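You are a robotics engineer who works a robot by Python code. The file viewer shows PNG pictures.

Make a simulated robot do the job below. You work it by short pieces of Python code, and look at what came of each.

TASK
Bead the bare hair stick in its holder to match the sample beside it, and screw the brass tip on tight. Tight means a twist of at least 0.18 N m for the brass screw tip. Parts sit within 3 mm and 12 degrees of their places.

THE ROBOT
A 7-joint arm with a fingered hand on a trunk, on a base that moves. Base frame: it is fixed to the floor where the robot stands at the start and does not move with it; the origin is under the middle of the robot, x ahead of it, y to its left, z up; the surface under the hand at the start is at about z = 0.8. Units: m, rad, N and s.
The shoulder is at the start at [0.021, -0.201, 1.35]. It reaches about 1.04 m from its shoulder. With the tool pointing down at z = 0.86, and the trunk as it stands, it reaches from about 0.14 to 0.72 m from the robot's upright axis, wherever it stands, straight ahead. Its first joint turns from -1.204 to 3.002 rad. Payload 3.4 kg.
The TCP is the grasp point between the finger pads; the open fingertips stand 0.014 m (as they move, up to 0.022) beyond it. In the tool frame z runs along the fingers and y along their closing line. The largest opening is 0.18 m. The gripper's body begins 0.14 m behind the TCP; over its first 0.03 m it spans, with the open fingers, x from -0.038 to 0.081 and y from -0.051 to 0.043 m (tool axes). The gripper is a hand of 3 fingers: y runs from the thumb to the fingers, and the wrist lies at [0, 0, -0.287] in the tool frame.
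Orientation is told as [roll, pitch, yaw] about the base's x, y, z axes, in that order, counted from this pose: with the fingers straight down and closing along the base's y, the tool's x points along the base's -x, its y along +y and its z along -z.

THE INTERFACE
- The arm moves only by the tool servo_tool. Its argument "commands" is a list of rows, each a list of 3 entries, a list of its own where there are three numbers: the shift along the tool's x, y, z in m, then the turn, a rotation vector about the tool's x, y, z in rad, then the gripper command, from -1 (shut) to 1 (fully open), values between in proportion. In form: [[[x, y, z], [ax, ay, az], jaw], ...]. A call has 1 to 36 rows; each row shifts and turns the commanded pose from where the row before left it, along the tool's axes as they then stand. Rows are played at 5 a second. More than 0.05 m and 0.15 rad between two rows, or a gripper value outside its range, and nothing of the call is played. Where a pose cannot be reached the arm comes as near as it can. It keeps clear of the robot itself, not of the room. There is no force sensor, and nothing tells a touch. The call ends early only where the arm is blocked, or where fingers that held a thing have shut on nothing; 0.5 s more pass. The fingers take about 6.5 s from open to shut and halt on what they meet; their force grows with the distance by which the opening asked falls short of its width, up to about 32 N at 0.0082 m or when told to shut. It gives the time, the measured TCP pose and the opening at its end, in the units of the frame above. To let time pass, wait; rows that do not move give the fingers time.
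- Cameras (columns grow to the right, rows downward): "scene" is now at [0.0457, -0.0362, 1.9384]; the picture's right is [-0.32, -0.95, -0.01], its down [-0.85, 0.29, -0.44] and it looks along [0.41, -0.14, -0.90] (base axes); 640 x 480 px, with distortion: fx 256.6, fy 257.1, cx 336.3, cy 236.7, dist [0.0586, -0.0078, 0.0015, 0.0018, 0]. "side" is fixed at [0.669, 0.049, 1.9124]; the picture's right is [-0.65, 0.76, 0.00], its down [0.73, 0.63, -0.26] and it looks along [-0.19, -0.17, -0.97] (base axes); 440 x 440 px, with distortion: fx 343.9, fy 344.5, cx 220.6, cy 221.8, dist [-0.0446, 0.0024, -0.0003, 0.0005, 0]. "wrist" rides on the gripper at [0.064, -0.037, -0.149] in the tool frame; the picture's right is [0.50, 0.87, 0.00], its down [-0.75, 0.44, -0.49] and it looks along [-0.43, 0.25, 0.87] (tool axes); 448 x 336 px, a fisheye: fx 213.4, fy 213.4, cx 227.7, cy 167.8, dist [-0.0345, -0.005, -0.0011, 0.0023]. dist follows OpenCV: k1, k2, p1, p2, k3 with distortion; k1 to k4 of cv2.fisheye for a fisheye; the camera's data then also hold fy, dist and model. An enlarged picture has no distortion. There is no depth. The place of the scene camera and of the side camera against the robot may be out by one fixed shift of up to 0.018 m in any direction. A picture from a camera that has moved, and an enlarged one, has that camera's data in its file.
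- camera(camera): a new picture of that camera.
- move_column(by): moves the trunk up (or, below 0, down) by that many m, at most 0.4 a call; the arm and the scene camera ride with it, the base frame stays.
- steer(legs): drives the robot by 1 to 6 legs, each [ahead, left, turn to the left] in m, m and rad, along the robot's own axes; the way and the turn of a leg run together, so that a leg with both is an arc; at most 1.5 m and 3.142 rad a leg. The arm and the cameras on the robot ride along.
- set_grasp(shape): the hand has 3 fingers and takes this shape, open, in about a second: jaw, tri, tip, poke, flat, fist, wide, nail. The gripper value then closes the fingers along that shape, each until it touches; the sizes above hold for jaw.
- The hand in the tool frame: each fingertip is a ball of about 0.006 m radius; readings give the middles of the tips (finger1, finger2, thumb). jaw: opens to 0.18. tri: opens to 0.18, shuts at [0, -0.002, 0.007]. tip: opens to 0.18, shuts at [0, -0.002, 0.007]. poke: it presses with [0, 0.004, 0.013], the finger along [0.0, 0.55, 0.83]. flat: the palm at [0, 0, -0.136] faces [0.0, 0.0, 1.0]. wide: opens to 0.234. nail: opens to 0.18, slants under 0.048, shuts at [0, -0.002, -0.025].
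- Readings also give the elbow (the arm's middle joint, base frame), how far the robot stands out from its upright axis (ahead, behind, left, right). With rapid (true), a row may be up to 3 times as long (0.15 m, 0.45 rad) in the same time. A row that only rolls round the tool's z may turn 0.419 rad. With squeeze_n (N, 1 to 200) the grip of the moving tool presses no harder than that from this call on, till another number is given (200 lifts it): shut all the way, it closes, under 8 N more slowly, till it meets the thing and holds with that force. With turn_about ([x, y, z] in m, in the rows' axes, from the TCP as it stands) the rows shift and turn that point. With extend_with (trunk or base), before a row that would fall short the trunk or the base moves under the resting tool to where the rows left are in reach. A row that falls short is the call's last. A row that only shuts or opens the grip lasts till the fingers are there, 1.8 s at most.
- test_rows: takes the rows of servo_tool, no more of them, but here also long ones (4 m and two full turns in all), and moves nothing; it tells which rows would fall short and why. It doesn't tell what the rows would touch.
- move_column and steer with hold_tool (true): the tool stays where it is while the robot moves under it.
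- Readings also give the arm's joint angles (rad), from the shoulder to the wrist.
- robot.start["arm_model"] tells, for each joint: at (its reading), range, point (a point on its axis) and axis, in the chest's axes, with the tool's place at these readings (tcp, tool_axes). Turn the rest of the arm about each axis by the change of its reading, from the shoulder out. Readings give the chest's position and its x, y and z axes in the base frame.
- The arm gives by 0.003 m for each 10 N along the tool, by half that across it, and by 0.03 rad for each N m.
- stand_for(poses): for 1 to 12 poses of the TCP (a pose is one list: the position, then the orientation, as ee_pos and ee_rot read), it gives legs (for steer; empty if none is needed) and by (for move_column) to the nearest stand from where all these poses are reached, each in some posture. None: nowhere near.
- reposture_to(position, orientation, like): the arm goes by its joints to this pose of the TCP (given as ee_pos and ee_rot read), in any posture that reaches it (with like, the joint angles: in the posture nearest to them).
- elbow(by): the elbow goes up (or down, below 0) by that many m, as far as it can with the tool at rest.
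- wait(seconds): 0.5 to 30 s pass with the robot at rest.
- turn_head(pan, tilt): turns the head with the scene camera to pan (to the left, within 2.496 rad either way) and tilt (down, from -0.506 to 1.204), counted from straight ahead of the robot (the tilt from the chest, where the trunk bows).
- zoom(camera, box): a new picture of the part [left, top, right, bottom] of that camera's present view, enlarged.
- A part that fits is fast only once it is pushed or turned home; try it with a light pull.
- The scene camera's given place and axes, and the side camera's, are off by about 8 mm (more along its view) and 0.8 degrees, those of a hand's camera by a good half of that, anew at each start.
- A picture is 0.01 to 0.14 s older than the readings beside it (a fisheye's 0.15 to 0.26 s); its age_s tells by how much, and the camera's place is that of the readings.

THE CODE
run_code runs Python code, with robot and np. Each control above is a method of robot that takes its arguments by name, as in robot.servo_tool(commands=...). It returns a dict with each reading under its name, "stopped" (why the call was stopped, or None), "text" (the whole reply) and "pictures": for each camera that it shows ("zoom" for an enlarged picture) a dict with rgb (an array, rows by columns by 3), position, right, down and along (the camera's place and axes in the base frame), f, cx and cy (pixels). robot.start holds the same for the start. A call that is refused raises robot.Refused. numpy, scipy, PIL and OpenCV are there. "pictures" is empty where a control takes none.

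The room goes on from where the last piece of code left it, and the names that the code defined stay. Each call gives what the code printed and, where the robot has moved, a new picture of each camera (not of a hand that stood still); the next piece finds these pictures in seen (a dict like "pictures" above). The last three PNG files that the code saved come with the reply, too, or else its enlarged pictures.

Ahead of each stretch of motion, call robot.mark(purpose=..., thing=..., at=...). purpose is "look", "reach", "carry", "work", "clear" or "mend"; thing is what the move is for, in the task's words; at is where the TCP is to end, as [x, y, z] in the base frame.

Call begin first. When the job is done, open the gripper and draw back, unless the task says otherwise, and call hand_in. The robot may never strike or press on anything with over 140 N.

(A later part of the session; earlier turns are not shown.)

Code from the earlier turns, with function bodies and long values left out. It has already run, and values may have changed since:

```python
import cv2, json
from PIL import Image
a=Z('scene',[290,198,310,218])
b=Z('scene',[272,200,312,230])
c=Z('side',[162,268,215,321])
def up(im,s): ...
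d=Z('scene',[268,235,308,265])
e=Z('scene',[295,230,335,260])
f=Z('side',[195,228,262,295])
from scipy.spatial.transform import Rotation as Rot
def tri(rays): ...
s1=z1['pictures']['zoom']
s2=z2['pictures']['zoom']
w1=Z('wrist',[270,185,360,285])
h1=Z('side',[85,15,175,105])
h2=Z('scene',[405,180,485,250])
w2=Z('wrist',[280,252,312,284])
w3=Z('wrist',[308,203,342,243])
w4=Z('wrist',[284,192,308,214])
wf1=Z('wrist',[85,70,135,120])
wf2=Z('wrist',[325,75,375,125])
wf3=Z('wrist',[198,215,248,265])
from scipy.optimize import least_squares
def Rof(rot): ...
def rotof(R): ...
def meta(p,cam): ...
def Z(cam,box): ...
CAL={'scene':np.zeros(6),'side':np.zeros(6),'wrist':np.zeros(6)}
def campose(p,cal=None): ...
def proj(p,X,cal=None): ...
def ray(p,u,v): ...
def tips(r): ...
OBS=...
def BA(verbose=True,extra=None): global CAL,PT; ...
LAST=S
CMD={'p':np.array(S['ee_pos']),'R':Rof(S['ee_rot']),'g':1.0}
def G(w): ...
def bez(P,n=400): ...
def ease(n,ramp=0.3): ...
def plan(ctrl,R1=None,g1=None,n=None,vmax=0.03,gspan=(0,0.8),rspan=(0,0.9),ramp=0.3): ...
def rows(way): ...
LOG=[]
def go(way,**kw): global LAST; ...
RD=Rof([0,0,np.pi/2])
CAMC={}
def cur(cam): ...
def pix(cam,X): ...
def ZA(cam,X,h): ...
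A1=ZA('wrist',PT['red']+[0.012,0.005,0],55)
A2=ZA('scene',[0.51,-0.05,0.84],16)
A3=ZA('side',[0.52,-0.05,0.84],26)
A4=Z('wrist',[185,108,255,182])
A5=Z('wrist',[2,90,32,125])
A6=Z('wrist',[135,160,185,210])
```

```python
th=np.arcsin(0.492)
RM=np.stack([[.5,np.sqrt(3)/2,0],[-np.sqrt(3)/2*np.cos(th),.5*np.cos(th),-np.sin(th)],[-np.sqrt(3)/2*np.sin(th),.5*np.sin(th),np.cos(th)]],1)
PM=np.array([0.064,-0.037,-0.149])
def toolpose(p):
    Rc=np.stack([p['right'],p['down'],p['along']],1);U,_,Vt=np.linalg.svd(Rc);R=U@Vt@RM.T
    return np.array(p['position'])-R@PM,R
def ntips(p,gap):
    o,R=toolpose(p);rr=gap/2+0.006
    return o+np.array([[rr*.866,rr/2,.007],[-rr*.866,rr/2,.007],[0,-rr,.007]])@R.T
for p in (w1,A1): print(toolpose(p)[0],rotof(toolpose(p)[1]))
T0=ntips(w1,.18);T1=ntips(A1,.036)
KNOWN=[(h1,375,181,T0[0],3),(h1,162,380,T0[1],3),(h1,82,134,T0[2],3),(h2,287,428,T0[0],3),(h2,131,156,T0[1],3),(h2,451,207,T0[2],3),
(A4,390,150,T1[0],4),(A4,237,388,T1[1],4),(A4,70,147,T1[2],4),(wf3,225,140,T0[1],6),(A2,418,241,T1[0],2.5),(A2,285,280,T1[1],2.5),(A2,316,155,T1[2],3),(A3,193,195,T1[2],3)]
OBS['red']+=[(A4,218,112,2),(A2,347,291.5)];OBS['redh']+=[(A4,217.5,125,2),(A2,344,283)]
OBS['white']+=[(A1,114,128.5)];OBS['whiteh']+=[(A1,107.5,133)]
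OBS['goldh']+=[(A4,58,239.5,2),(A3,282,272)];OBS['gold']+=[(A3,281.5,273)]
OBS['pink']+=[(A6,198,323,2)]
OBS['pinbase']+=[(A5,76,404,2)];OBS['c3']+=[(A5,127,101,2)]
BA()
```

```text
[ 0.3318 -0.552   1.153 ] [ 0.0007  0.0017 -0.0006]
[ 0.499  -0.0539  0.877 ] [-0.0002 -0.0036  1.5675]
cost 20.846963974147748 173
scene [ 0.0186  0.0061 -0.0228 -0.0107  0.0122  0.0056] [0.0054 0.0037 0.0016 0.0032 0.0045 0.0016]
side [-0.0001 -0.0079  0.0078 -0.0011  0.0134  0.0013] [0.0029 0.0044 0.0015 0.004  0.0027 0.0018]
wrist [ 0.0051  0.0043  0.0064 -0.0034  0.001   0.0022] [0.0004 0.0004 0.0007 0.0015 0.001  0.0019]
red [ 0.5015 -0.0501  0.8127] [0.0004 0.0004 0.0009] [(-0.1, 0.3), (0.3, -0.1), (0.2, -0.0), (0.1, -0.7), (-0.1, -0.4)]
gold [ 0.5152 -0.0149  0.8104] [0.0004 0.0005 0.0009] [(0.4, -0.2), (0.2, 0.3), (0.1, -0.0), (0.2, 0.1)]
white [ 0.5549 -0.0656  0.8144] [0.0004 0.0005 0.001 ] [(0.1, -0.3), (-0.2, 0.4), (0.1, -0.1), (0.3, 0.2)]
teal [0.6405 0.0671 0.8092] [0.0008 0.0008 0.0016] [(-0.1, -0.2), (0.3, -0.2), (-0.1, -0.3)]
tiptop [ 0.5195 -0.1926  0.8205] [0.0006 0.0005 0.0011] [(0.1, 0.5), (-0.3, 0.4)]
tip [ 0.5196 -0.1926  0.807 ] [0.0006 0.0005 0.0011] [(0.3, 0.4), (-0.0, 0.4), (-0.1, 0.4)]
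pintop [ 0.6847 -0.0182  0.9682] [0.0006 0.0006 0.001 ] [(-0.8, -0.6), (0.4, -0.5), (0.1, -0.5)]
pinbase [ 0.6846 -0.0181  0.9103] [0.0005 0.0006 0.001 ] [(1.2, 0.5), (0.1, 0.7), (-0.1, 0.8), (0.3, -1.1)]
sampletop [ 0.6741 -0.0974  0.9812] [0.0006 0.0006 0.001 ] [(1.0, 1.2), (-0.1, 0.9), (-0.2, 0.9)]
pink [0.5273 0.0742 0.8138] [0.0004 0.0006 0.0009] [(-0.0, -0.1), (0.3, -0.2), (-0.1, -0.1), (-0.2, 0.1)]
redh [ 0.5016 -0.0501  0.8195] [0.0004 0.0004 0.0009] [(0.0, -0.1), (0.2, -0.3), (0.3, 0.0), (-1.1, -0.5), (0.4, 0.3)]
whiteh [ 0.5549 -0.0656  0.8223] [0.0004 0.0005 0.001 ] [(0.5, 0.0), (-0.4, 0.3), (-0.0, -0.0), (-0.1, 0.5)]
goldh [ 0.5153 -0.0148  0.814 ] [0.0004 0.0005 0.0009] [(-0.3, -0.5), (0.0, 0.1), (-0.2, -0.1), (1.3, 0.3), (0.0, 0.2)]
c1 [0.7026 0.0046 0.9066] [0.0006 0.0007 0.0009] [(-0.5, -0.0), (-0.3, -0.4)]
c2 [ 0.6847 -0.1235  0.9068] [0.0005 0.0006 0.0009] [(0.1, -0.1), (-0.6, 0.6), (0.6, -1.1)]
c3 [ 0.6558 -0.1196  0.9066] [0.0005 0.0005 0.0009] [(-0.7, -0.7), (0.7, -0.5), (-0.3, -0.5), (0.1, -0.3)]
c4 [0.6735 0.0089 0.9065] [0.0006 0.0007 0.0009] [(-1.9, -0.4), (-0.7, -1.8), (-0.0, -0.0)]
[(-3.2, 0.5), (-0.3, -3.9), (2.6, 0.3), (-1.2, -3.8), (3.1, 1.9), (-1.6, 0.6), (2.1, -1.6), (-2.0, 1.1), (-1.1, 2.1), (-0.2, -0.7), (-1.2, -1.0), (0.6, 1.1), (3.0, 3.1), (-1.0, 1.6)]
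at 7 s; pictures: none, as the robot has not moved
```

```python
def sync():
    o,R=toolpose(cur('wrist'));CMD['p']=o;CMD['R']=R;print(' TRUE',o,rotof(R));return o,R
sync()
robot.mark(purpose='reach',thing='red bead',at=[0.5015,-0.0501,0.8208])
r=go(plan([[0.5015,-0.0501,0.86],[0.5015,-0.0501,0.8208]],RD,G(0.026),n=7))
sync()
B1=ZA('wrist',PT['red'],36);B2=ZA('scene',PT['red'],12)
for p in (B1,B2): print({k:proj(p,PT[k]).round(1).tolist() for k in ('red','redh')},[proj(p,t).round(0).tolist() for t in ntips(B1,0.026)])
```

```text
TRUE [ 0.499  -0.0539  0.877 ] [-0.0002 -0.0036  1.5675]
t 8.8 stopped None 
 cmd [ 0.5015 -0.0501  0.8208] [-0.      0.      1.5708] 
 got [0.5041, -0.0503, 0.8208] [-0.001, -0.004, 1.57] gap 0.0262 
 tips [[0.0177, 0.0097, 0.0069], [-0.0176, 0.0104, 0.0075], [-0.0005, -0.0203, 0.0063]] 
 q [0.974, 0.51, -1.473, 1.805, 1.012, -1.494, -1.85] elbow [0.3141, -0.3617, 1.1558] chest [0.0054, -0.0048, 1.3503]
 TRUE [ 0.5026 -0.049   0.8197] [-0.0017 -0.0044  1.5693]
{'red': [225.5, 231.5], 'redh': [224.0, 253.8]} [[343.0, 165.0], [216.0, 362.0], [82.0, 166.0]]
{'red': [325.4, 246.8], 'redh': [322.6, 238.4]} [[383.0, 256.0], [276.0, 290.0], [303.0, 188.0]]
at 9 s; pictures: scene, wrist, side, 036_zoom.png, 038_zoom.png
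```

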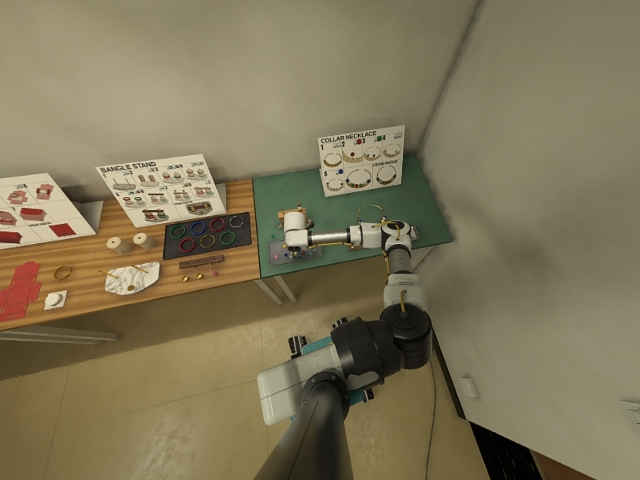

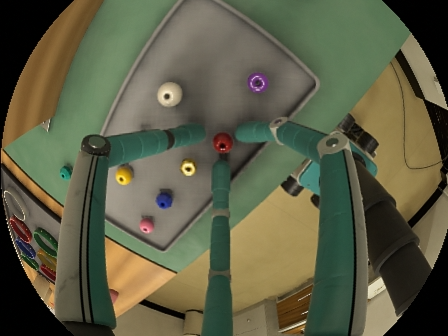

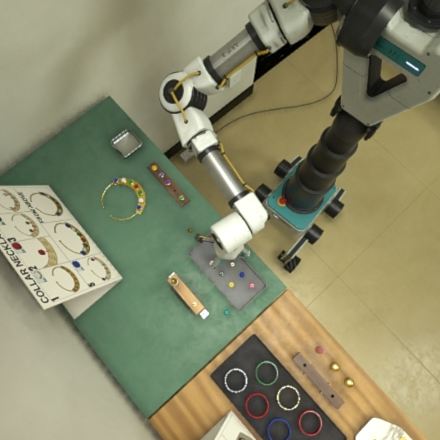

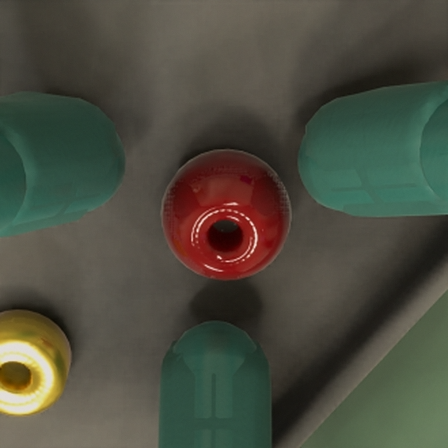

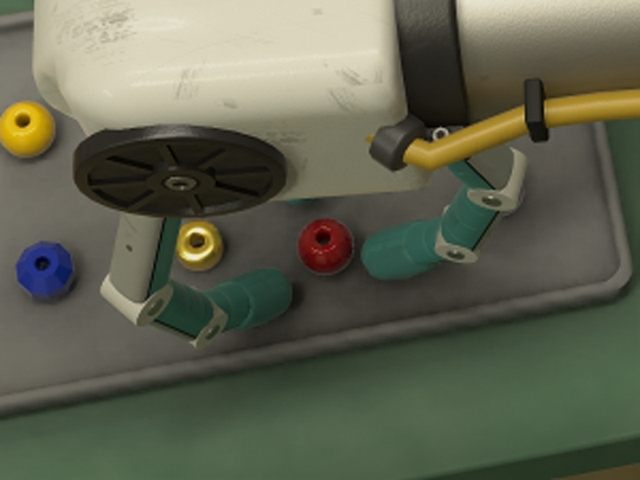

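```python
for p in (a,b,c,d,e,f,h1,h2,s1,s2,w1,w2,w3,w4,wf1,wf2,wf3): p['stop']=0
for p in (A1,A2,A3,A4,A5,A6): p['stop']=1
for p in (B1,B2): p['stop']=2
def Z(cam,box):
    p=robot.zoom(camera=cam,box=[int(round(x)) for x in box])['pictures']['zoom'];p['cam']=cam;p['stop']=len(LOG);return p
TP={0:toolpose(w1),1:toolpose(A1),2:toolpose(B1)}
def sync():
    o,R=toolpose(cur('wrist'));TP[len(LOG)]=(o,R);CMD['p']=o.copy();CMD['R']=R.copy();print(' TRUE',len(LOG),o,rotof(R));return o,R
def tool(stop,cal=None):
    q=(cal or CAL).get(('t',stop),np.zeros(6));o,R=TP[stop];dR=Rot.from_rotvec(q[3:]).as_matrix()
    return o+q[:3],dR@R,dR
def campose(p,cal=None):
    cal=cal or CAL;key=(p['cam'],p.get('stop'))
    cache=cal.setdefault('_c',{})
    if key[1] is not None and key in cache: return cache[key]
    q=cal[p['cam']]
    Rc=np.stack([p['right'],p['down'],p['along']],1);U,_,Vt=np.linalg.svd(Rc);Rc=U@Vt
    o,Rc=np.array(p['position'])+Rc@q[:3],Rc@Rot.from_rotvec(q[3:]).as_matrix()
    if p['cam']=='wrist' and ('t',key[1]) in cal:
        t,_,dR=tool(key[1],cal);o=t+dR@(o-TP[key[1]][0]);Rc=dR@Rc
    if p['cam']=='scene' and ('s',key[1]) in cal: o=o+cal[('s',key[1])]
    if key[1] is not None: cache[key]=(o,Rc)
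    return o,Rc
def tipl(i,gap):
    rr=gap/2+0.006;return np.array([[rr*.866,rr/2,.007],[-rr*.866,rr/2,.007],[0,-rr,.007]])[i]
KNOWN=[(h1,375,181,tipl(0,.18),3),(h1,162,380,tipl(1,.18),3),(h1,82,134,tipl(2,.18),3),(h2,287,428,tipl(0,.18),3),(h2,131,156,tipl(1,.18),3),(h2,451,207,tipl(2,.18),3),
(A4,390,150,tipl(0,.036),3),(A4,237,388,tipl(1,.036),3),(A4,70,147,tipl(2,.036),3),(wf3,225,140,tipl(1,.18),6),(A2,418,241,tipl(0,.036),2),(A2,285,280,tipl(1,.036),2),(A2,316,155,tipl(2,.036),3),(A3,193,195,tipl(2,.036),3),
(B1,345,163,tipl(0,.026),3),(B1,215,365,tipl(1,.026),3),(B1,78,163,tipl(2,.026),3),(B2,382,257,tipl(0,.026),2),(B2,272,290,tipl(1,.026),2)]
OBS['red']+=[(B1,226,214,2),(B2,326,246)];OBS['redh']+=[(B1,225,235,2),(B2,323,238)];OBS['goldh']+=[(B1,13,375,2),(B2,198,240.5)]
HOBS={}   # points that ride with the tool
def BA(show=None,extra=None):
    global CAL,PT,HP
    names=list(OBS);hn=list(HOBS)
    pics=[o[0] for n in names for o in OBS[n]]+[k[0] for k in KNOWN]+[o[0] for n in hn for o in HOBS[n]]
    keys=[('scene',6),('side',6),('wrist',6)]+[(('t',s),6) for s in sorted({p['stop'] for p in pics})]+[(('s',s),3) for s in sorted({p['stop'] for p in pics if p['cam']=='scene'})]
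    x0=np.concatenate([CAL.get(k,np.zeros(n)) for k,n in keys]+[PT[n] if n in PT else tri([ray(*o[:3]) for o in OBS[n]])[0] for n in names]+[HP.get(n,np.zeros(3)) for n in hn])
    def unpack(x):
        i=0;cal={};P={};H={}
        for k,n in keys: cal[k]=x[i:i+n];i+=n
        for n in names: P[n]=x[i:i+3];i+=3
        for n in hn: H[n]=x[i:i+3];i+=3
        return cal,P,H
    def res(x):
        cal,P,H=unpack(x);r=[]
        for k,n in keys:
            if k=='wrist': sg=np.array([.004,.004,.006,.006,.006,.006])
            elif k in('scene','side'): sg=np.array([.012,.012,.015,.012,.012,.012])
            elif k[0]=='t': sg=np.array([.0008]*3+[.002]*3)
            else: sg=np.array([.0005]*3)
            r+=list(cal[k]/sg)
        for n in names:
            for o in OBS[n]:
                p=o[0];sg=np.hypot(o[3] if len(o)>3 else 1.0,0.00015*p['f']/np.linalg.norm(P[n]-p['position']))
                r+=list((proj(p,P[n],cal)-o[1:3])/sg)
        tl={k[1]:tool(k[1],cal) for k,n in keys if k[0]=='t'}
        for p,u,v,X,sg in KNOWN:
            o,R,_=tl[p['stop']];r+=list((proj(p,o+R@X,cal)-[u,v])/sg)
        for n in hn:
            r+=list(H[n]/[.003,.003,.02])
            for p,u,v,sg in HOBS[n]:
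                o,R,_=tl[p['stop']];r+=list((proj(p,o+R@H[n],cal)-[u,v])/sg)
        r+=list((P['pintop']-P['pinbase'])[:2]/0.0002)
        r+=[(P['c1'][2]-P[k][2])/0.0004 for k in ('c2','c3','c4')]
        if extra: r+=list(extra(cal,P,H))
        return np.array(r)
    sol=least_squares(res,x0,x_scale=0.001,loss='soft_l1',f_scale=2,max_nfev=12)
    CAL,PT,HP=unpack(sol.x)
    print('cost',sol.cost,len(sol.fun))
    for k,n in keys:
        if show is None or k=='wrist' or k[1]==len(LOG): print(k,CAL[k])
    for n in (names if show is None else show):
        if n in PT: print(n,PT[n],[tuple((proj(o[0],PT[n])-o[1:3]).round(1).tolist()) for o in OBS[n]])
    for n in hn: print('in hand',n,HP[n],[tuple((proj(p,tool(p['stop'])[0]+tool(p['stop'])[1]@HP[n])-[u,v]).round(1).tolist()) for p,u,v,_ in HOBS[n]])
HP={}
import time;t0=time.time();BA();print(time.time()-t0)
o,R,_=tool(2);print('bead - tips middle',PT['red']-(o+R@[0,0,.007]),B1['f'],B2['f'])
```

```text
cost 27.93939083433466 222
scene [ 0.0207  0.0065 -0.0206 -0.0104  0.0108  0.0054]
side [ 0.0003 -0.0087  0.0092 -0.0019  0.0124  0.0017]
wrist [ 0.0052  0.0045  0.007  -0.0023  0.0001  0.002 ]
('t', 0) [ 0.0002  0.0002 -0.0002 -0.0002 -0.0003  0.    ]
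('t', 1) [ 0.0003 -0.0008 -0.0007 -0.0003 -0.     -0.0004]
('t', 2) [-0.0004  0.0006  0.0009  0.0001  0.      0.0003]
('s', 0) [ 0.     -0.0001  0.    ]
('s', 1) [ 0.     -0.0001 -0.    ]
('s', 2) [-0.0001  0.0002 -0.    ]
red [ 0.5019 -0.0508  0.8117] [(-0.1, 0.2), (0.2, -0.2), (0.2, -0.0), (0.1, -1.0), (-0.2, -0.4), (-0.4, 0.2), (0.2, 0.2)]
gold [ 0.5155 -0.0156  0.8093] [(0.4, -0.2), (0.2, 0.3), (0.1, -0.1), (0.1, 0.1)]
white [ 0.5552 -0.0662  0.8134] [(0.2, -0.2), (-0.1, 0.4), (0.1, -0.1), (0.2, 0.1)]
teal [0.6409 0.0665 0.8079] [(-0.0, -0.1), (0.3, -0.1), (-0.1, -0.2)]
tiptop [ 0.5198 -0.1931  0.8197] [(0.1, 0.4), (-0.3, 0.4)]
tip [ 0.5199 -0.1931  0.8062] [(0.3, 0.4), (0.1, 0.4), (-0.1, 0.4)]
pintop [ 0.6848 -0.0189  0.9671] [(-0.9, -0.5), (0.3, -0.4), (0.1, -0.4)]
pinbase [ 0.6848 -0.0188  0.9092] [(1.4, 0.5), (0.1, 0.7), (-0.1, 1.0), (0.6, -1.2)]
sampletop [ 0.6742 -0.0981  0.9802] [(0.9, 1.3), (-0.0, 0.8), (-0.2, 1.0)]
pink [0.5277 0.0736 0.8125] [(-0.1, -0.1), (0.2, -0.2), (-0.0, -0.1), (-0.2, -0.1)]
redh [ 0.5019 -0.0507  0.8184] [(0.0, -0.0), (0.2, -0.3), (0.3, -0.1), (-1.2, -0.9), (0.2, 0.4), (-0.9, 0.7), (0.4, -0.1)]
whiteh [ 0.5552 -0.0662  0.8213] [(0.5, 0.1), (-0.3, 0.2), (0.0, -0.1), (-0.3, 0.4)]
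goldh [ 0.5157 -0.0155  0.8128] [(-0.2, -0.4), (-0.1, 0.2), (-0.4, -0.3), (1.2, -0.3), (-0.1, 0.3), (0.9, 1.1), (-0.3, -0.2)]
c1 [0.7027 0.0039 0.9056] [(-0.4, -0.0), (-0.2, -0.4)]
c2 [ 0.6848 -0.1241  0.9059] [(0.2, -0.1), (-0.4, 0.7), (0.6, -1.0)]
c3 [ 0.6559 -0.1202  0.9057] [(-0.6, -0.6), (0.8, -0.4), (-0.4, -0.6), (-0.0, -0.3)]
c4 [0.6737 0.0082 0.9054] [(-1.8, -0.3), (-0.7, -1.8), (0.0, 0.1)]
1.220372200012207
bead - tips middle [-0.0003 -0.0025 -0.0019] 1276.2 4141.0
at 9 s; pictures: none, as the robot has not moved
```

```python
def rel(dp,g=None,n=2,R=None,**kw):
    return plan([CMD['p']+np.array(dp)],R,g,n=n,**kw)
def hold(way,g,n=1): return way+[(way[-1][0],way[-1][1],g)]*n
robot.mark(purpose='reach',thing='red bead',at=[0.5019,-0.0508,0.819])
r=go(hold(rel([-0.0003,-0.0023,-0.0014],n=2),-1,2),squeeze_n=6)
sync()
C1=ZA('wrist',PT['red'],36);C2=ZA('scene',PT['red'],12)
```

```text
t 10.5 stopped None 
 cmd [ 0.5023 -0.0513  0.8183] [-0.0017 -0.0044  1.5693] 
 got [0.5042, -0.0521, 0.8201] [-0.001, -0.004, 1.57] gap 0.0128 
 tips [[0.0114, 0.0056, 0.0073], [-0.0115, 0.0052, 0.007], [0.0, -0.0114, 0.0069]] 
 q [0.972, 0.515, -1.475, 1.806, 1.012, -1.491, -1.852] elbow [0.3123, -0.3649, 1.1553] chest [0.0053, -0.0048, 1.3503]
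 TRUE 3 [ 0.5023 -0.0512  0.8193] [-0.0007 -0.0042  1.5697]
at 11 s; pictures: scene, wrist, side, 042_zoom.png, 044_zoom.png
```

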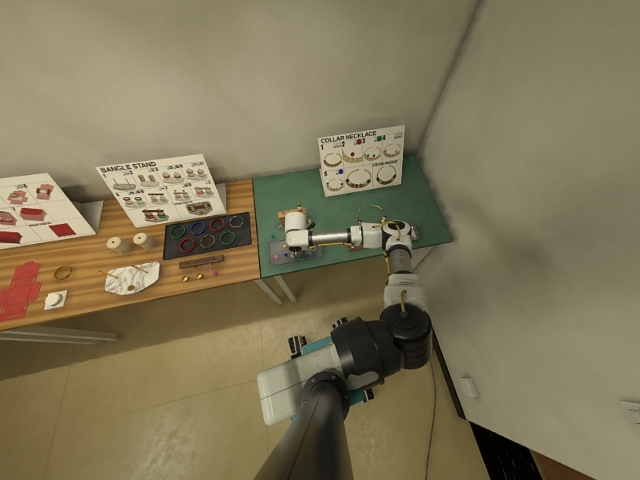

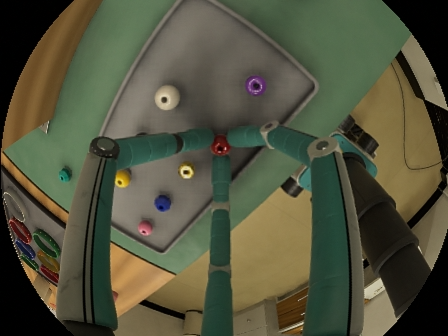

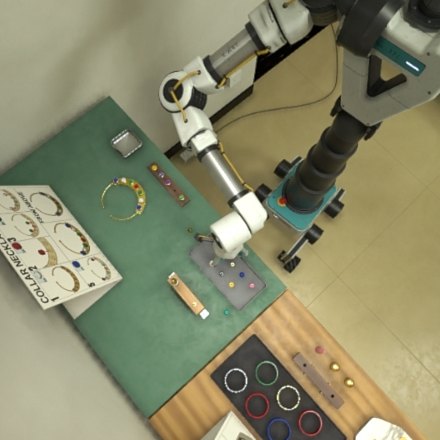

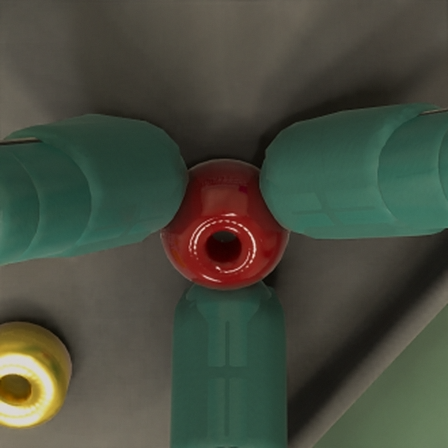

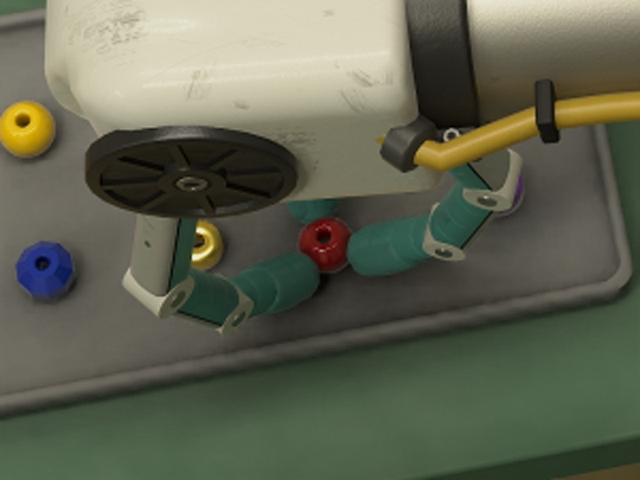

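```python
PIN=PT['pintop'].copy()
robot.mark(purpose='carry',thing='red bead',at=[PIN[0],PIN[1],0.925])
p0=CMD['p']
w=plan([[p0[0],p0[1],0.98],[0.62,-0.03,1.05],[PIN[0],PIN[1],1.035],[PIN[0],PIN[1],0.997]],RD,n=16)
r=go(w);sync()
D1=ZA('wrist',PIN+[0,0,0.005],38);D2=ZA('scene',PIN+[0,0,-0.01],12)
for p in (D1,D2): print({k:proj(p,PT[k]).round(1).tolist() for k in ('pintop','pinbase','c1','c4')},p['f'])
```

```text
t 14.3 stopped None 
 cmd [ 0.6848 -0.0189  0.997 ] [0.     0.     1.5708] 
 got [0.6871, -0.0197, 0.9976] [-0.002, 0.005, 1.578] gap 0.0137 
 tips [[0.0114, 0.0056, 0.0073], [-0.0103, 0.0061, 0.0069], [-0.0005, -0.0132, 0.0065]] 
 q [1.332, 0.199, -1.323, 1.189, 1.265, -1.665, -2.203] elbow [0.3928, -0.2461, 1.2638] chest [0.0059, -0.0032, 1.3504]
 TRUE 4 [ 0.6861 -0.018   0.9979] [-0.0019  0.0046  1.5764]
{'pintop': [228.4, 220.4], 'pinbase': [232.8, 117.4], 'c1': [102.0, 163.8], 'c4': [215.2, 247.0]} 1193.7
{'pintop': [310.0, 222.3], 'pinbase': [347.0, 327.8], 'c1': [258.3, 305.8], 'c4': [268.2, 392.3]} 4141.0
at 14 s; pictures: scene, wrist, side, 048_zoom.png, 050_zoom.png
```

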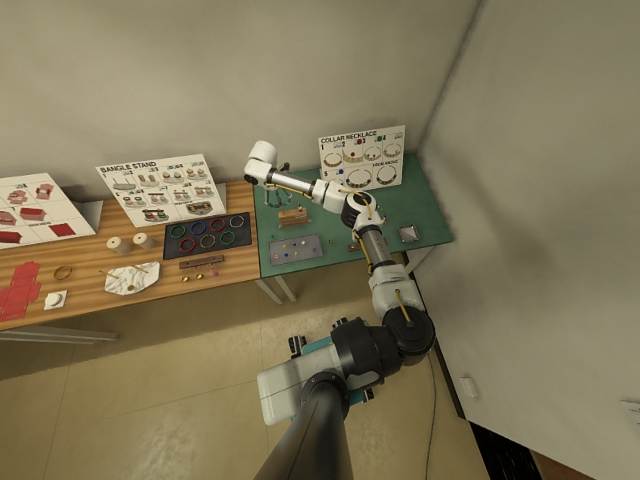

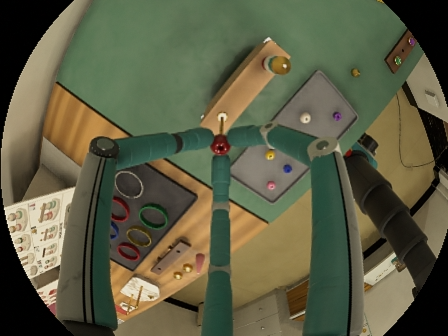

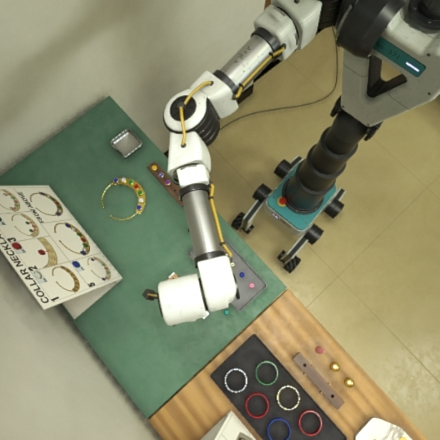

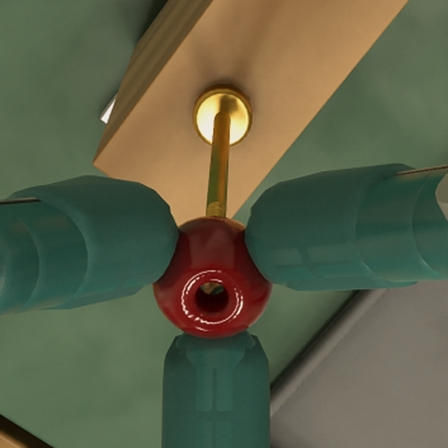

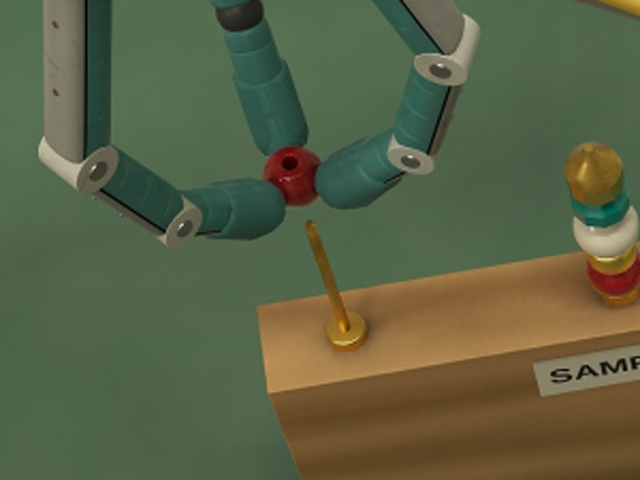

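```python
def crop(p,u,v,h,s=None,marks=(),circ=(),lines=(),gain=1.0,hv=None):
    hv=hv or h;s=s or int(700/(2*hv));u0,v0=int(u-h),int(v-hv)
    M=np.array([[s,0,-(u0-0.5)*s-0.5],[0,s,-(v0-0.5)*s-0.5]],float)
    im=cv2.warpAffine(np.ascontiguousarray(p['rgb']),M,(2*h*s,2*hv*s),flags=cv2.INTER_CUBIC)
    im=np.clip(im.astype(float)*gain,0,255).astype(np.uint8)
    T=lambda q:tuple(int(round(x*16)) for x in M@[q[0],q[1],1])
    st=10 if hv<=60 else 20
    for x in range((u0//st+1)*st,u0+2*h,st):
        X=T((x,0))[0]//16;cv2.line(im,(X,0),(X,8),(255,255,255),1);cv2.putText(im,str(x),(X-12,20),0,0.35,(255,255,255),1)
    for y in range((v0//st+1)*st,v0+2*hv,st):
        Y=T((0,y))[1]//16;cv2.line(im,(0,Y),(8,Y),(255,255,255),1);cv2.putText(im,str(y),(10,Y+4),0,0.35,(255,255,255),1)
    for q in marks: cv2.circle(im,T(q),2*16,(0,255,255),-1,cv2.LINE_AA,4)
    for q in circ: cv2.circle(im,T(q),int(q[2]*s*16),(0,255,255),1,cv2.LINE_AA,4)
    for L in lines: cv2.polylines(im,[np.array([T(q) for q in L],np.int32)],False,(0,255,255),1,cv2.LINE_AA,4)
    return im
def ring(p,X,r,R=np.eye(3),n=49): return [proj(p,np.array(X)+R@[r*np.cos(t),r*np.sin(t),0]) for t in np.linspace(0,2*np.pi,n)]
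def show(name,*ims):
    H=max(i.shape[0] for i in ims);Image.fromarray(np.hstack([np.pad(i,((0,H-i.shape[0]),(0,4),(0,0))) for i in ims])).save(name+'.png')
show('m1',crop(D1,215,215,80,hv=140,s=3,marks=[(222,116),(212,297)],circ=[(212.5,277,60.5),(212,297,17)],gain=1.3),crop(D2,320,250,70,hv=110,s=4,marks=[(310,222.5),(289.7,163),(347,328)],circ=[(293,176,30)],gain=1.3))
```

```text
at 14 s; pictures: m1.png
```

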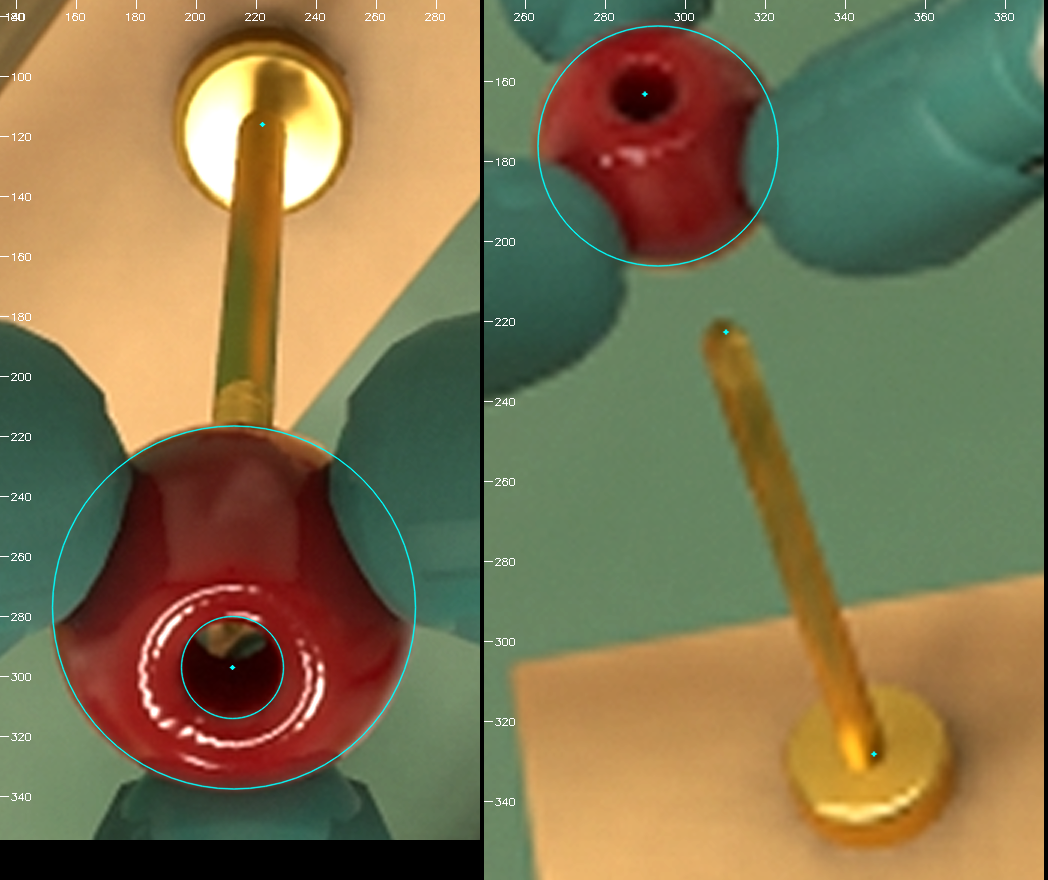

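```python
OBS['pinbase']+=[(D1,222,118.5,1),(D2,345.7,328,.7)];OBS['pintop']+=[(D2,309.7,222,.7)]
OBS['c1']+=[(D1,92,163,1.5),(D2,257,306)]
OBS['goldh']+=[(C1,13,387,2)]
HOBS={'c':[(D1,212.3,277,1),(D2,293,176.3,.7),(C1,224.5,224,2),(C2,325,244.5,1.5)],'h':[(D1,212,297,1),(D2,289.7,163,.7),(C1,224,246,2),(C2,323,237,1.5)]}
BA(show=['pintop','pinbase','c1'])
def inhand(n,stop=None):
    o,R,_=tool(len(LOG) if stop is None else stop);return o+R@HP[n]
print(inhand('c')-PT['pintop'],inhand('h')-PT['pintop'])
```

```text
cost 34.164792432083956 274
wrist [ 0.0052  0.0046  0.0068 -0.0021  0.0003  0.0022]
('t', 4) [-0.0013 -0.0006 -0.0005 -0.0005  0.0002  0.    ]
('s', 4) [-0.0001 -0.0001 -0.0001]
pintop [ 0.6851 -0.0188  0.9673] [(-0.9, -0.5), (0.2, -0.4), (0.1, -0.5), (-0.6, 0.1)]
pinbase [ 0.6851 -0.0187  0.9094] [(1.0, 0.5), (0.2, 0.9), (0.1, 1.1), (0.6, -1.1), (1.3, -0.8), (-0.0, -0.4)]
c1 [0.7031 0.004  0.9057] [(-0.5, -0.1), (-0.4, -0.3), (0.6, 0.7), (0.2, -0.4)]
in hand c [ 0.0004 -0.0006  0.0069] [(-0.5, 0.4), (0.6, -0.4), (-1.3, -1.2), (0.1, 0.2)]
in hand h [ 0.0006 -0.0004 -0.    ] [(0.4, 0.6), (-0.2, -0.5), (-0.1, -1.6), (0.5, -0.6)]
[ 0.0003 -0.0002  0.0232] [ 0.0001 -0.0004  0.0302]
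at 14 s; pictures: none, as the robot has not moved
```

```python
r=go(rel([-0.0003,0.0001,-0.0145],n=4));sync()
def look(n='c'):
    E1=ZA('wrist',PIN+[0,0,-0.008],36);E2=ZA('scene',PIN+[0,0,-0.01],12)
    for p in (E1,E2): print({k:proj(p,PT[k]).round(1).tolist() for k in ('pintop','pinbase','c1')},{k:proj(p,inhand(k)).round(1).tolist() for k in HP},p['f'])
    m=[(proj(p,inhand(n))+proj(p,PT['pinbase']))/2 for p in (E1,E2)]
    show('m1',crop(E1,*m[0]+[0,15],80,hv=140,s=3,marks=[proj(E1,inhand(k)) for k in HP]+[proj(E1,PT['pinbase'])],gain=1.3),crop(E2,*m[1],70,hv=105,s=4,marks=[proj(E2,inhand(k)) for k in HP]+[proj(E2,PT['pinbase'])],gain=1.3))
    return E1,E2
E1,E2=look()
```

```text
t 15.4 stopped None 
 cmd [ 0.6858 -0.0179  0.9834] [-0.0019  0.0046  1.5764] 
 got [0.6864, -0.0196, 0.9831] [-0.002, 0.005, 1.578] gap 0.0137 
 tips [[0.0114, 0.0056, 0.0073], [-0.0103, 0.0061, 0.0069], [-0.0005, -0.0132, 0.0065]] 
 q [1.312, 0.195, -1.332, 1.178, 1.253, -1.644, -2.208] elbow [0.3922, -0.2436, 1.2575] chest [0.0059, -0.0034, 1.3504]
 TRUE 5 [ 0.6852 -0.019   0.9821] [-0.0007  0.005   1.5767]
{'pintop': [221.8, 256.4], 'pinbase': [228.8, 130.9], 'c1': [82.2, 181.6]} {'c': [217.5, 273.3], 'h': [218.2, 294.8]} 1267.0
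{'pintop': [308.9, 222.4], 'pinbase': [345.6, 328.0], 'c1': [257.1, 305.9]} {'c': [304.9, 204.6], 'h': [301.0, 191.5]} 4141.0
at 15 s; pictures: scene, wrist, side, m1.png
```

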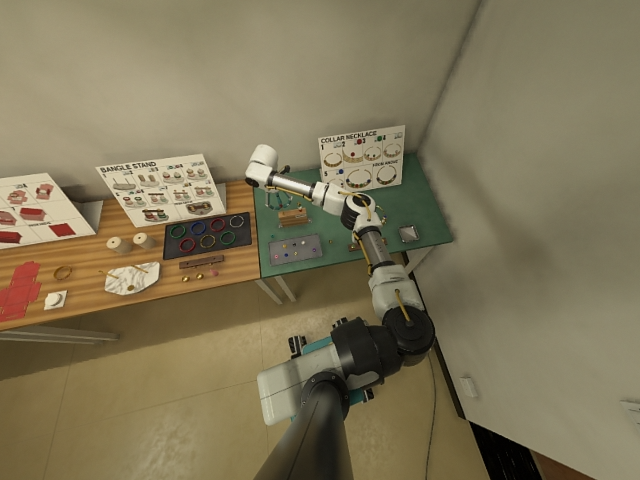

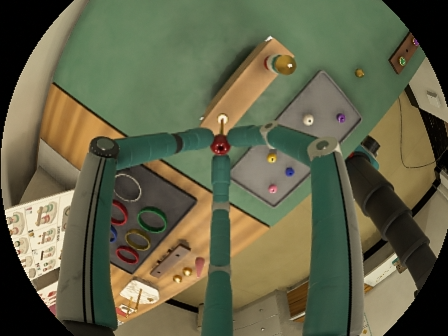

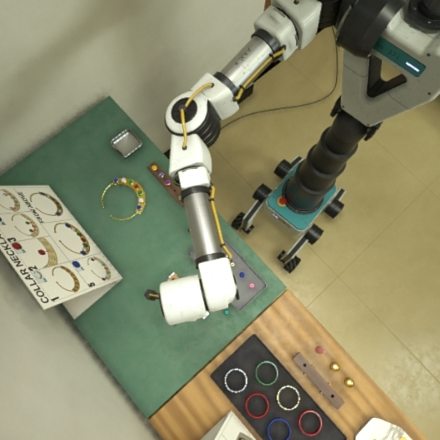

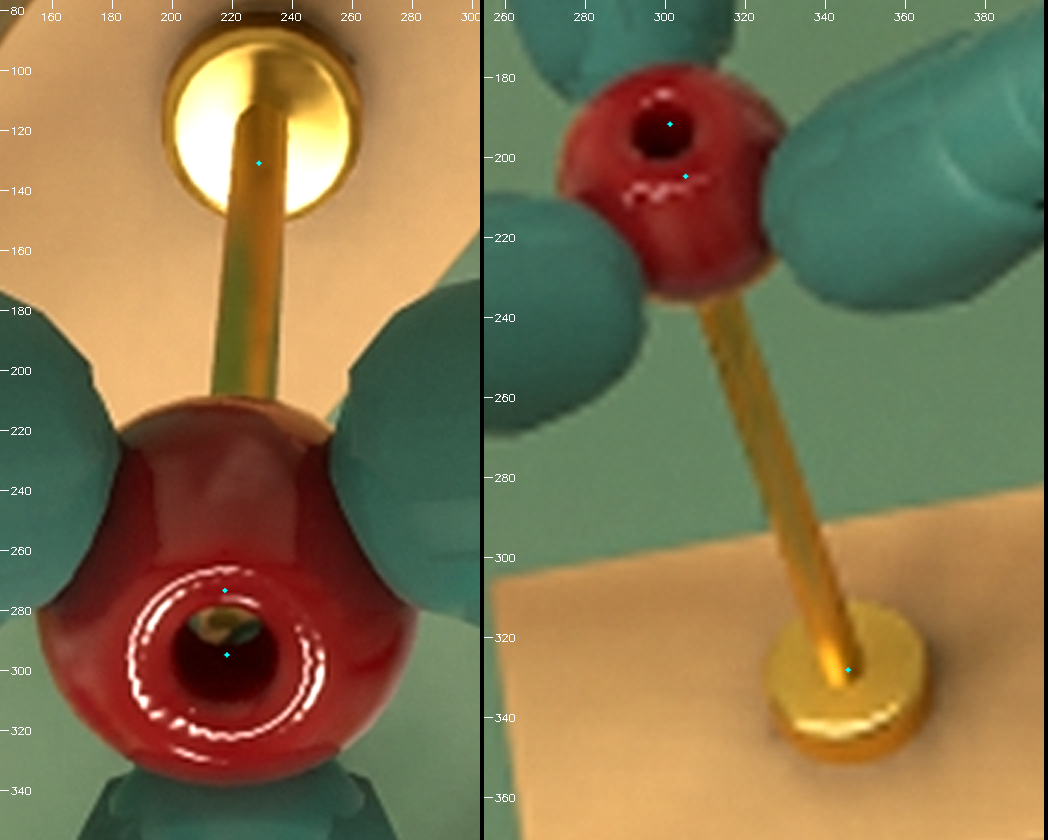

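```python
OBS['pinbase']+=[(E1,230,119.5,1),(E2,345.3,328.3,.7)]
HOBS['c']+=[(E1,218.5,273,1),(E2,302.8,206,.7)];HOBS['h']+=[(E1,217.7,294.5,1),(E2,299.3,193,.7)]
BA(show=['pintop','pinbase'])
print(inhand('c')-PT['pintop'],inhand('h')-PT['pintop'])
print(proj(E1,PT['pintop']),proj(E1,PT['pintop']-[0,0,.02]))
```

```text
cost 37.77251388645794 295
wrist [ 0.0052  0.0046  0.0071 -0.002   0.0003  0.0032]
('t', 5) [-0.0001  0.0007  0.0008  0.002  -0.0001  0.    ]
('s', 5) [0.     0.0002 0.    ]
pintop [ 0.6857 -0.019   0.9668] [(-0.6, -0.6), (0.2, -0.5), (0.1, -0.4), (-0.5, 0.2)]
pinbase [ 0.6856 -0.0189  0.9088] [(1.1, 0.6), (0.2, 1.0), (-0.1, 0.9), (0.7, -1.3), (0.9, -1.5), (-0.2, -0.0), (-1.1, 1.9), (1.1, -0.2)]
in hand c [ 0.0003 -0.0005  0.0073] [(0.1, 0.4), (0.7, -0.0), (-0.7, -1.2), (0.2, 0.4), (-0.4, 0.3), (-0.1, 0.1)]
in hand h [ 0.0005 -0.0004  0.0004] [(0.3, 0.2), (-0.1, -0.1), (-0.3, -2.0), (0.4, -0.5), (0.3, -0.1), (-0.6, 0.0)]
[-0.      0.0004  0.0088] [-0.0001  0.0003  0.0156]
[221.1414 244.9949] [224.3831 194.6634]
at 15 s; pictures: none, as the robot has not moved
```

```python
p0=CMD['p']
r=go(plan([p0+[0,-0.0005,-0.001],p0+[0,-0.0004,-0.009]],n=4));sync()
F1,F2=look()
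```

```text
t 16.4 stopped None 
 cmd [ 0.6852 -0.0194  0.9731] [-0.0007  0.005   1.5767] 
 got [0.6869, -0.0195, 0.9744] [-0.002, 0.005, 1.578] gap 0.0136 
 tips [[0.0094, 0.0057, 0.0075], [-0.011, 0.0064, 0.0063], [-0.0005, -0.0132, 0.0065]] 
 q [1.304, 0.19, -1.335, 1.166, 1.246, -1.632, -2.213] elbow [0.3934, -0.2439, 1.257] chest [0.0059, -0.0033, 1.3504]
 TRUE 6 [ 0.6863 -0.0189  0.9735] [-0.0011  0.0062  1.5784]
{'pintop': [217.9, 249.3], 'pinbase': [224.7, 113.5], 'c1': [72.8, 165.5]} {'c': [211.6, 241.8], 'h': [211.5, 263.0]} 1271.6
{'pintop': [309.4, 222.0], 'pinbase': [345.8, 327.7], 'c1': [257.2, 305.5]} {'c': [309.8, 219.5], 'h': [305.8, 206.6]} 4141.0
at 16 s; pictures: scene, wrist, side, m1.png
```

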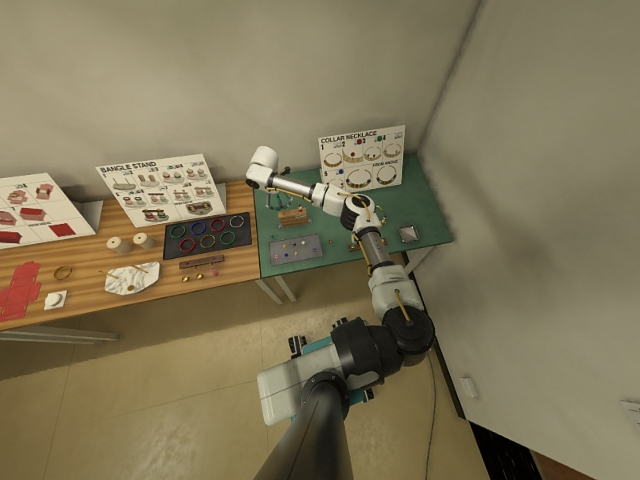

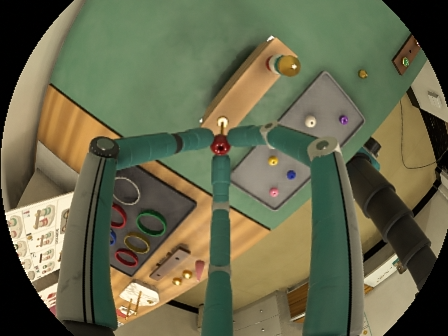

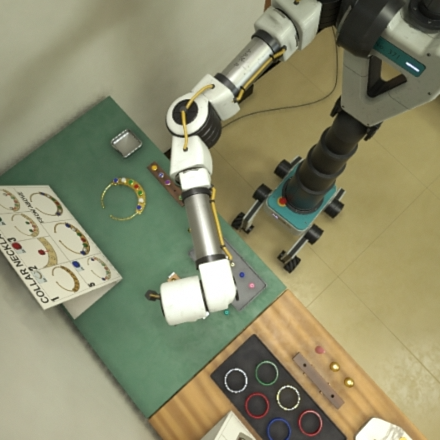

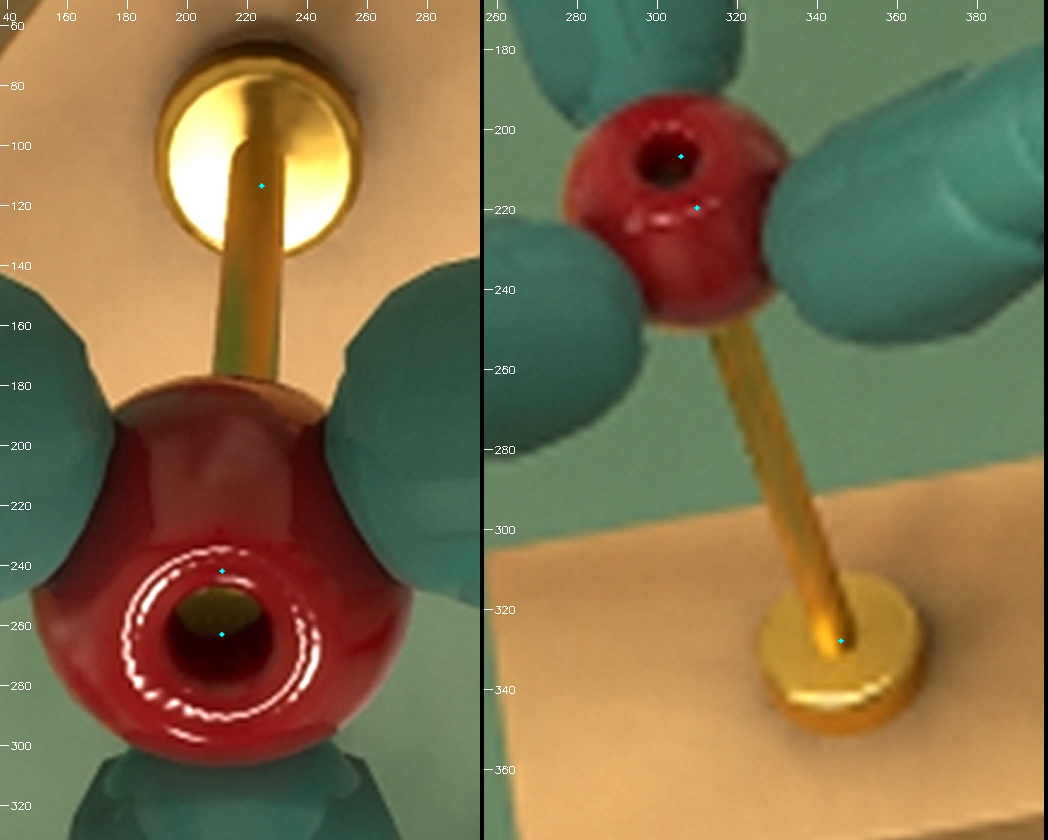

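```python
p0=CMD['p']
r=go(plan([p0+[0,-0.0005,-0.01],p0+[0,-0.0005,-0.0485]],n=7));sync()
G1=ZA('wrist',PT['pinbase']+[0,0,0.007],45);G2=ZA('scene',PIN+[0,0,-0.02],12)
```

```text
t 18.3 stopped None 
 cmd [ 0.6863 -0.0194  0.925 ] [-0.0011  0.0062  1.5784] 
 got [0.6856, -0.0201, 0.925] [-0.002, 0.005, 1.578] gap 0.0133 
 tips [[0.0094, 0.0057, 0.0075], [-0.011, 0.0064, 0.0063], [-0.0005, -0.0132, 0.0065]] 
 q [1.257, 0.18, -1.384, 1.122, 1.225, -1.55, -2.232] elbow [0.3878, -0.2406, 1.2338] chest [0.0067, -0.0033, 1.3483]
 TRUE 7 [ 0.6854 -0.0186  0.9245] [-0.0029  0.006   1.5765]
at 18 s; pictures: scene, wrist, side, 066_zoom.png, 068_zoom.png
```

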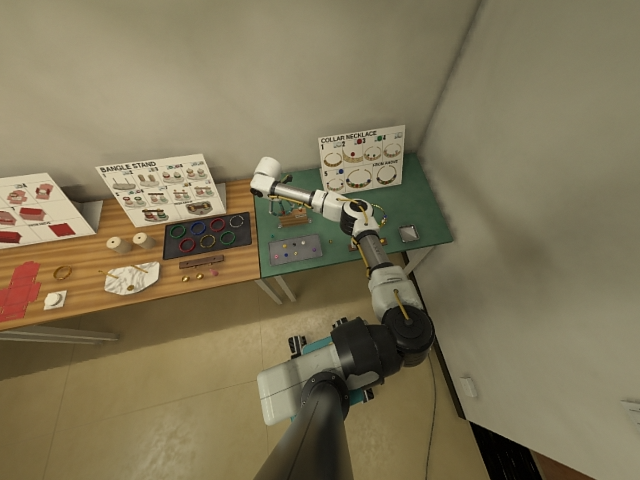

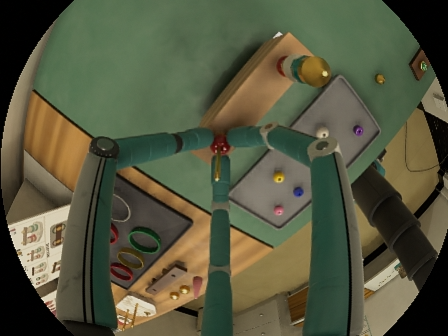

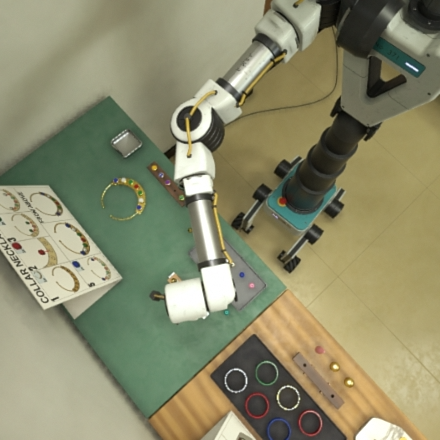

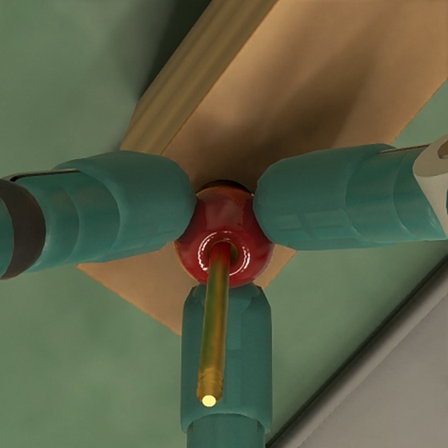

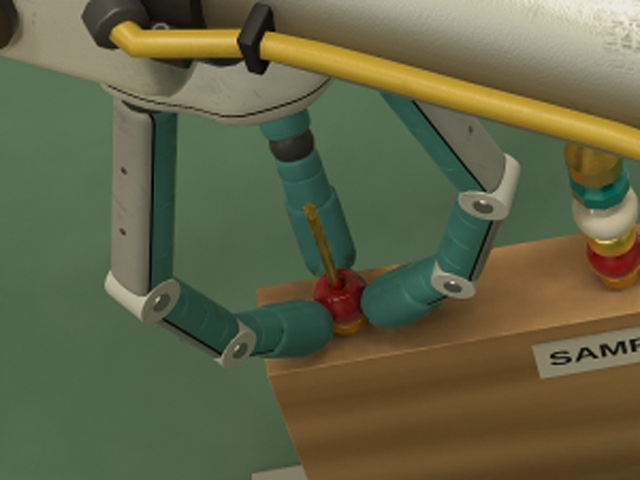

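```python
OBS['pintop']+=[(G1,209,401,1),(G2,310,204.5,1)];OBS['c1']+=[(G1,77,265,2),(G2,257,289,1)]
HOBS['c']+=[(G1,224,237,2),(G2,340,296,1.5)]
BA(show=['pintop','pinbase','gold','goldh'])
PIN=PT['pintop'].copy()
def line(a,b,n=60): return np.linspace(np.array(a,float),np.array(b,float),n)
def along(C,R1=None,g1=None,n=None,vmax=0.03,gspan=(0,0.8),rspan=(0,0.9),ramp=0.3):
    Ra,g0=CMD['R'],CMD['g'];R1=Ra if R1 is None else R1; g1=g0 if g1 is None else g1
    L=np.r_[0,np.cumsum(np.linalg.norm(np.diff(C,axis=0),axis=1)+1e-12)]
    if n is None: n=int(min(34,max(2,np.ceil(L[-1]/vmax/0.78))))
    s=ease(n,ramp);rv=Rot.from_matrix(Ra.T@R1).as_rotvec();out=[]
    for i,si in enumerate(s):
        p=np.array([np.interp(si*L[-1],L,C[:,j]) for j in range(3)])
        a_=np.clip((si-rspan[0])/(rspan[1]-rspan[0]),0,1);b_=np.clip(((i+1)/n-gspan[0])/(gspan[1]-gspan[0]),0,1)
        out.append((p,Ra@Rot.from_rotvec(rv*a_).as_matrix(),g0+(g1-g0)*b_))
    return out
def arch(p0,z0,p1,z1,h0,h1):
    a=np.r_[p0[:2],z0];b=np.r_[p1[:2],z1]
    return np.vstack([line(p0,a),bez([a,np.r_[p0[:2],h0],np.r_[p1[:2],h1],b]),line(b,p1)])
def release(wd,ztop=0.988):
    p0=CMD['p'].copy();robot.mark(purpose='clear',thing=THING,at=[p0[0],p0[1],ztop])
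    return go([(p0,CMD['R'],G(wd))])
THING='red bead'
release(0.023)
tg=np.r_[PT['goldh'][:2],0.822]
robot.mark(purpose='reach',thing='gold spacer bead',at=tg.tolist())
r=go(along(arch(CMD['p'],0.985,tg,0.86,1.06,1.04),RD,rspan=(0.2,0.8)));sync()
H1=ZA('wrist',PT['gold'],36);H2=ZA('scene',PT['gold'],12);H3=ZA('side',PIN,26)
for p in (H1,H2): print({k:proj(p,PT[k]).round(1).tolist() for k in ('gold','goldh')},[proj(p,t).round(0).tolist() for t in ntips(H1,0.023)])
```

```text
cost 40.70140312201531 316
wrist [ 0.0053  0.0045  0.0071 -0.0025 -0.0003  0.0027]
('t', 7) [-0.0004 -0.0002 -0.0002  0.0009 -0.0004  0.0001]
('s', 7) [0. 0. 0.]
pintop [ 0.6858 -0.0189  0.967 ] [(-0.6, -0.8), (0.2, -0.4), (0.1, -0.2), (-0.7, 0.1), (1.1, -0.9), (-1.1, 0.1)]
pinbase [ 0.6858 -0.0188  0.9089] [(1.0, 0.6), (0.2, 1.0), (-0.1, 0.9), (0.6, -1.2), (1.0, -1.6), (-0.3, 0.0), (-1.0, 1.7), (0.9, -0.2)]
gold [ 0.5162 -0.0156  0.8092] [(0.4, -0.2), (0.2, 0.3), (0.1, -0.1), (0.1, 0.1)]
goldh [ 0.5163 -0.0155  0.8127] [(-0.2, -0.5), (-0.1, 0.1), (-0.3, -0.3), (1.2, -0.3), (-0.1, 0.2), (0.5, 1.1), (-0.4, -0.2), (0.2, -0.3)]
in hand c [ 0.0004 -0.0005  0.0072] [(-0.1, 0.5), (0.8, -0.0), (-0.9, -1.0), (0.1, 0.4), (-0.6, 0.5), (-0.1, 0.1), (0.9, -0.7), (2.1, 0.4)]
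in hand h [ 0.0005 -0.0004  0.0003] [(0.2, 0.3), (-0.0, -0.0), (-0.4, -1.9), (0.5, -0.5), (0.2, -0.1), (-0.5, 0.0)]
t 19.5 stopped None 
 cmd [ 0.6854 -0.0186  0.9245] [-0.0029  0.006   1.5765] 
 got [0.6856, -0.0203, 0.925] [-0.002, 0.005, 1.578] gap 0.0221 
 tips [[0.0143, 0.0088, 0.0073], [-0.0145, 0.0091, 0.0069], [-0.0002, -0.0185, 0.0075]] 
 q [1.257, 0.18, -1.384, 1.122, 1.225, -1.55, -2.231] elbow [0.3878, -0.2406, 1.2338] chest [0.0066, -0.0033, 1.3483]
t 23.3 stopped None 
 cmd [ 0.5163 -0.0155  0.822 ] [0.     0.     1.5708] 
 got [0.516, -0.0161, 0.8243] [-0.001, 0.003, 1.568] gap 0.0222 
 tips [[0.0143, 0.0088, 0.0073], [-0.0145, 0.0091, 0.0069], [-0.0002, -0.0185, 0.0075]] 
 q [0.998, 0.419, -1.478, 1.724, 1.026, -1.508, -1.84] elbow [0.3266, -0.3277, 1.1524] chest [0.0047, -0.0058, 1.3499]
 TRUE 9 [ 0.5151 -0.0166  0.8238] [0.0029 0.0013 1.5685]
{'gold': [229.9, 233.1], 'goldh': [227.8, 243.3]} [[357.0, 189.0], [241.0, 371.0], [118.0, 190.0]]
{'gold': [327.6, 244.9], 'goldh': [325.7, 240.2]} [[386.0, 248.0], [286.0, 280.0], [313.0, 186.0]]
at 23 s; pictures: scene, wrist, side, 073_zoom.png, 075_zoom.png, 077_zoom.png
```

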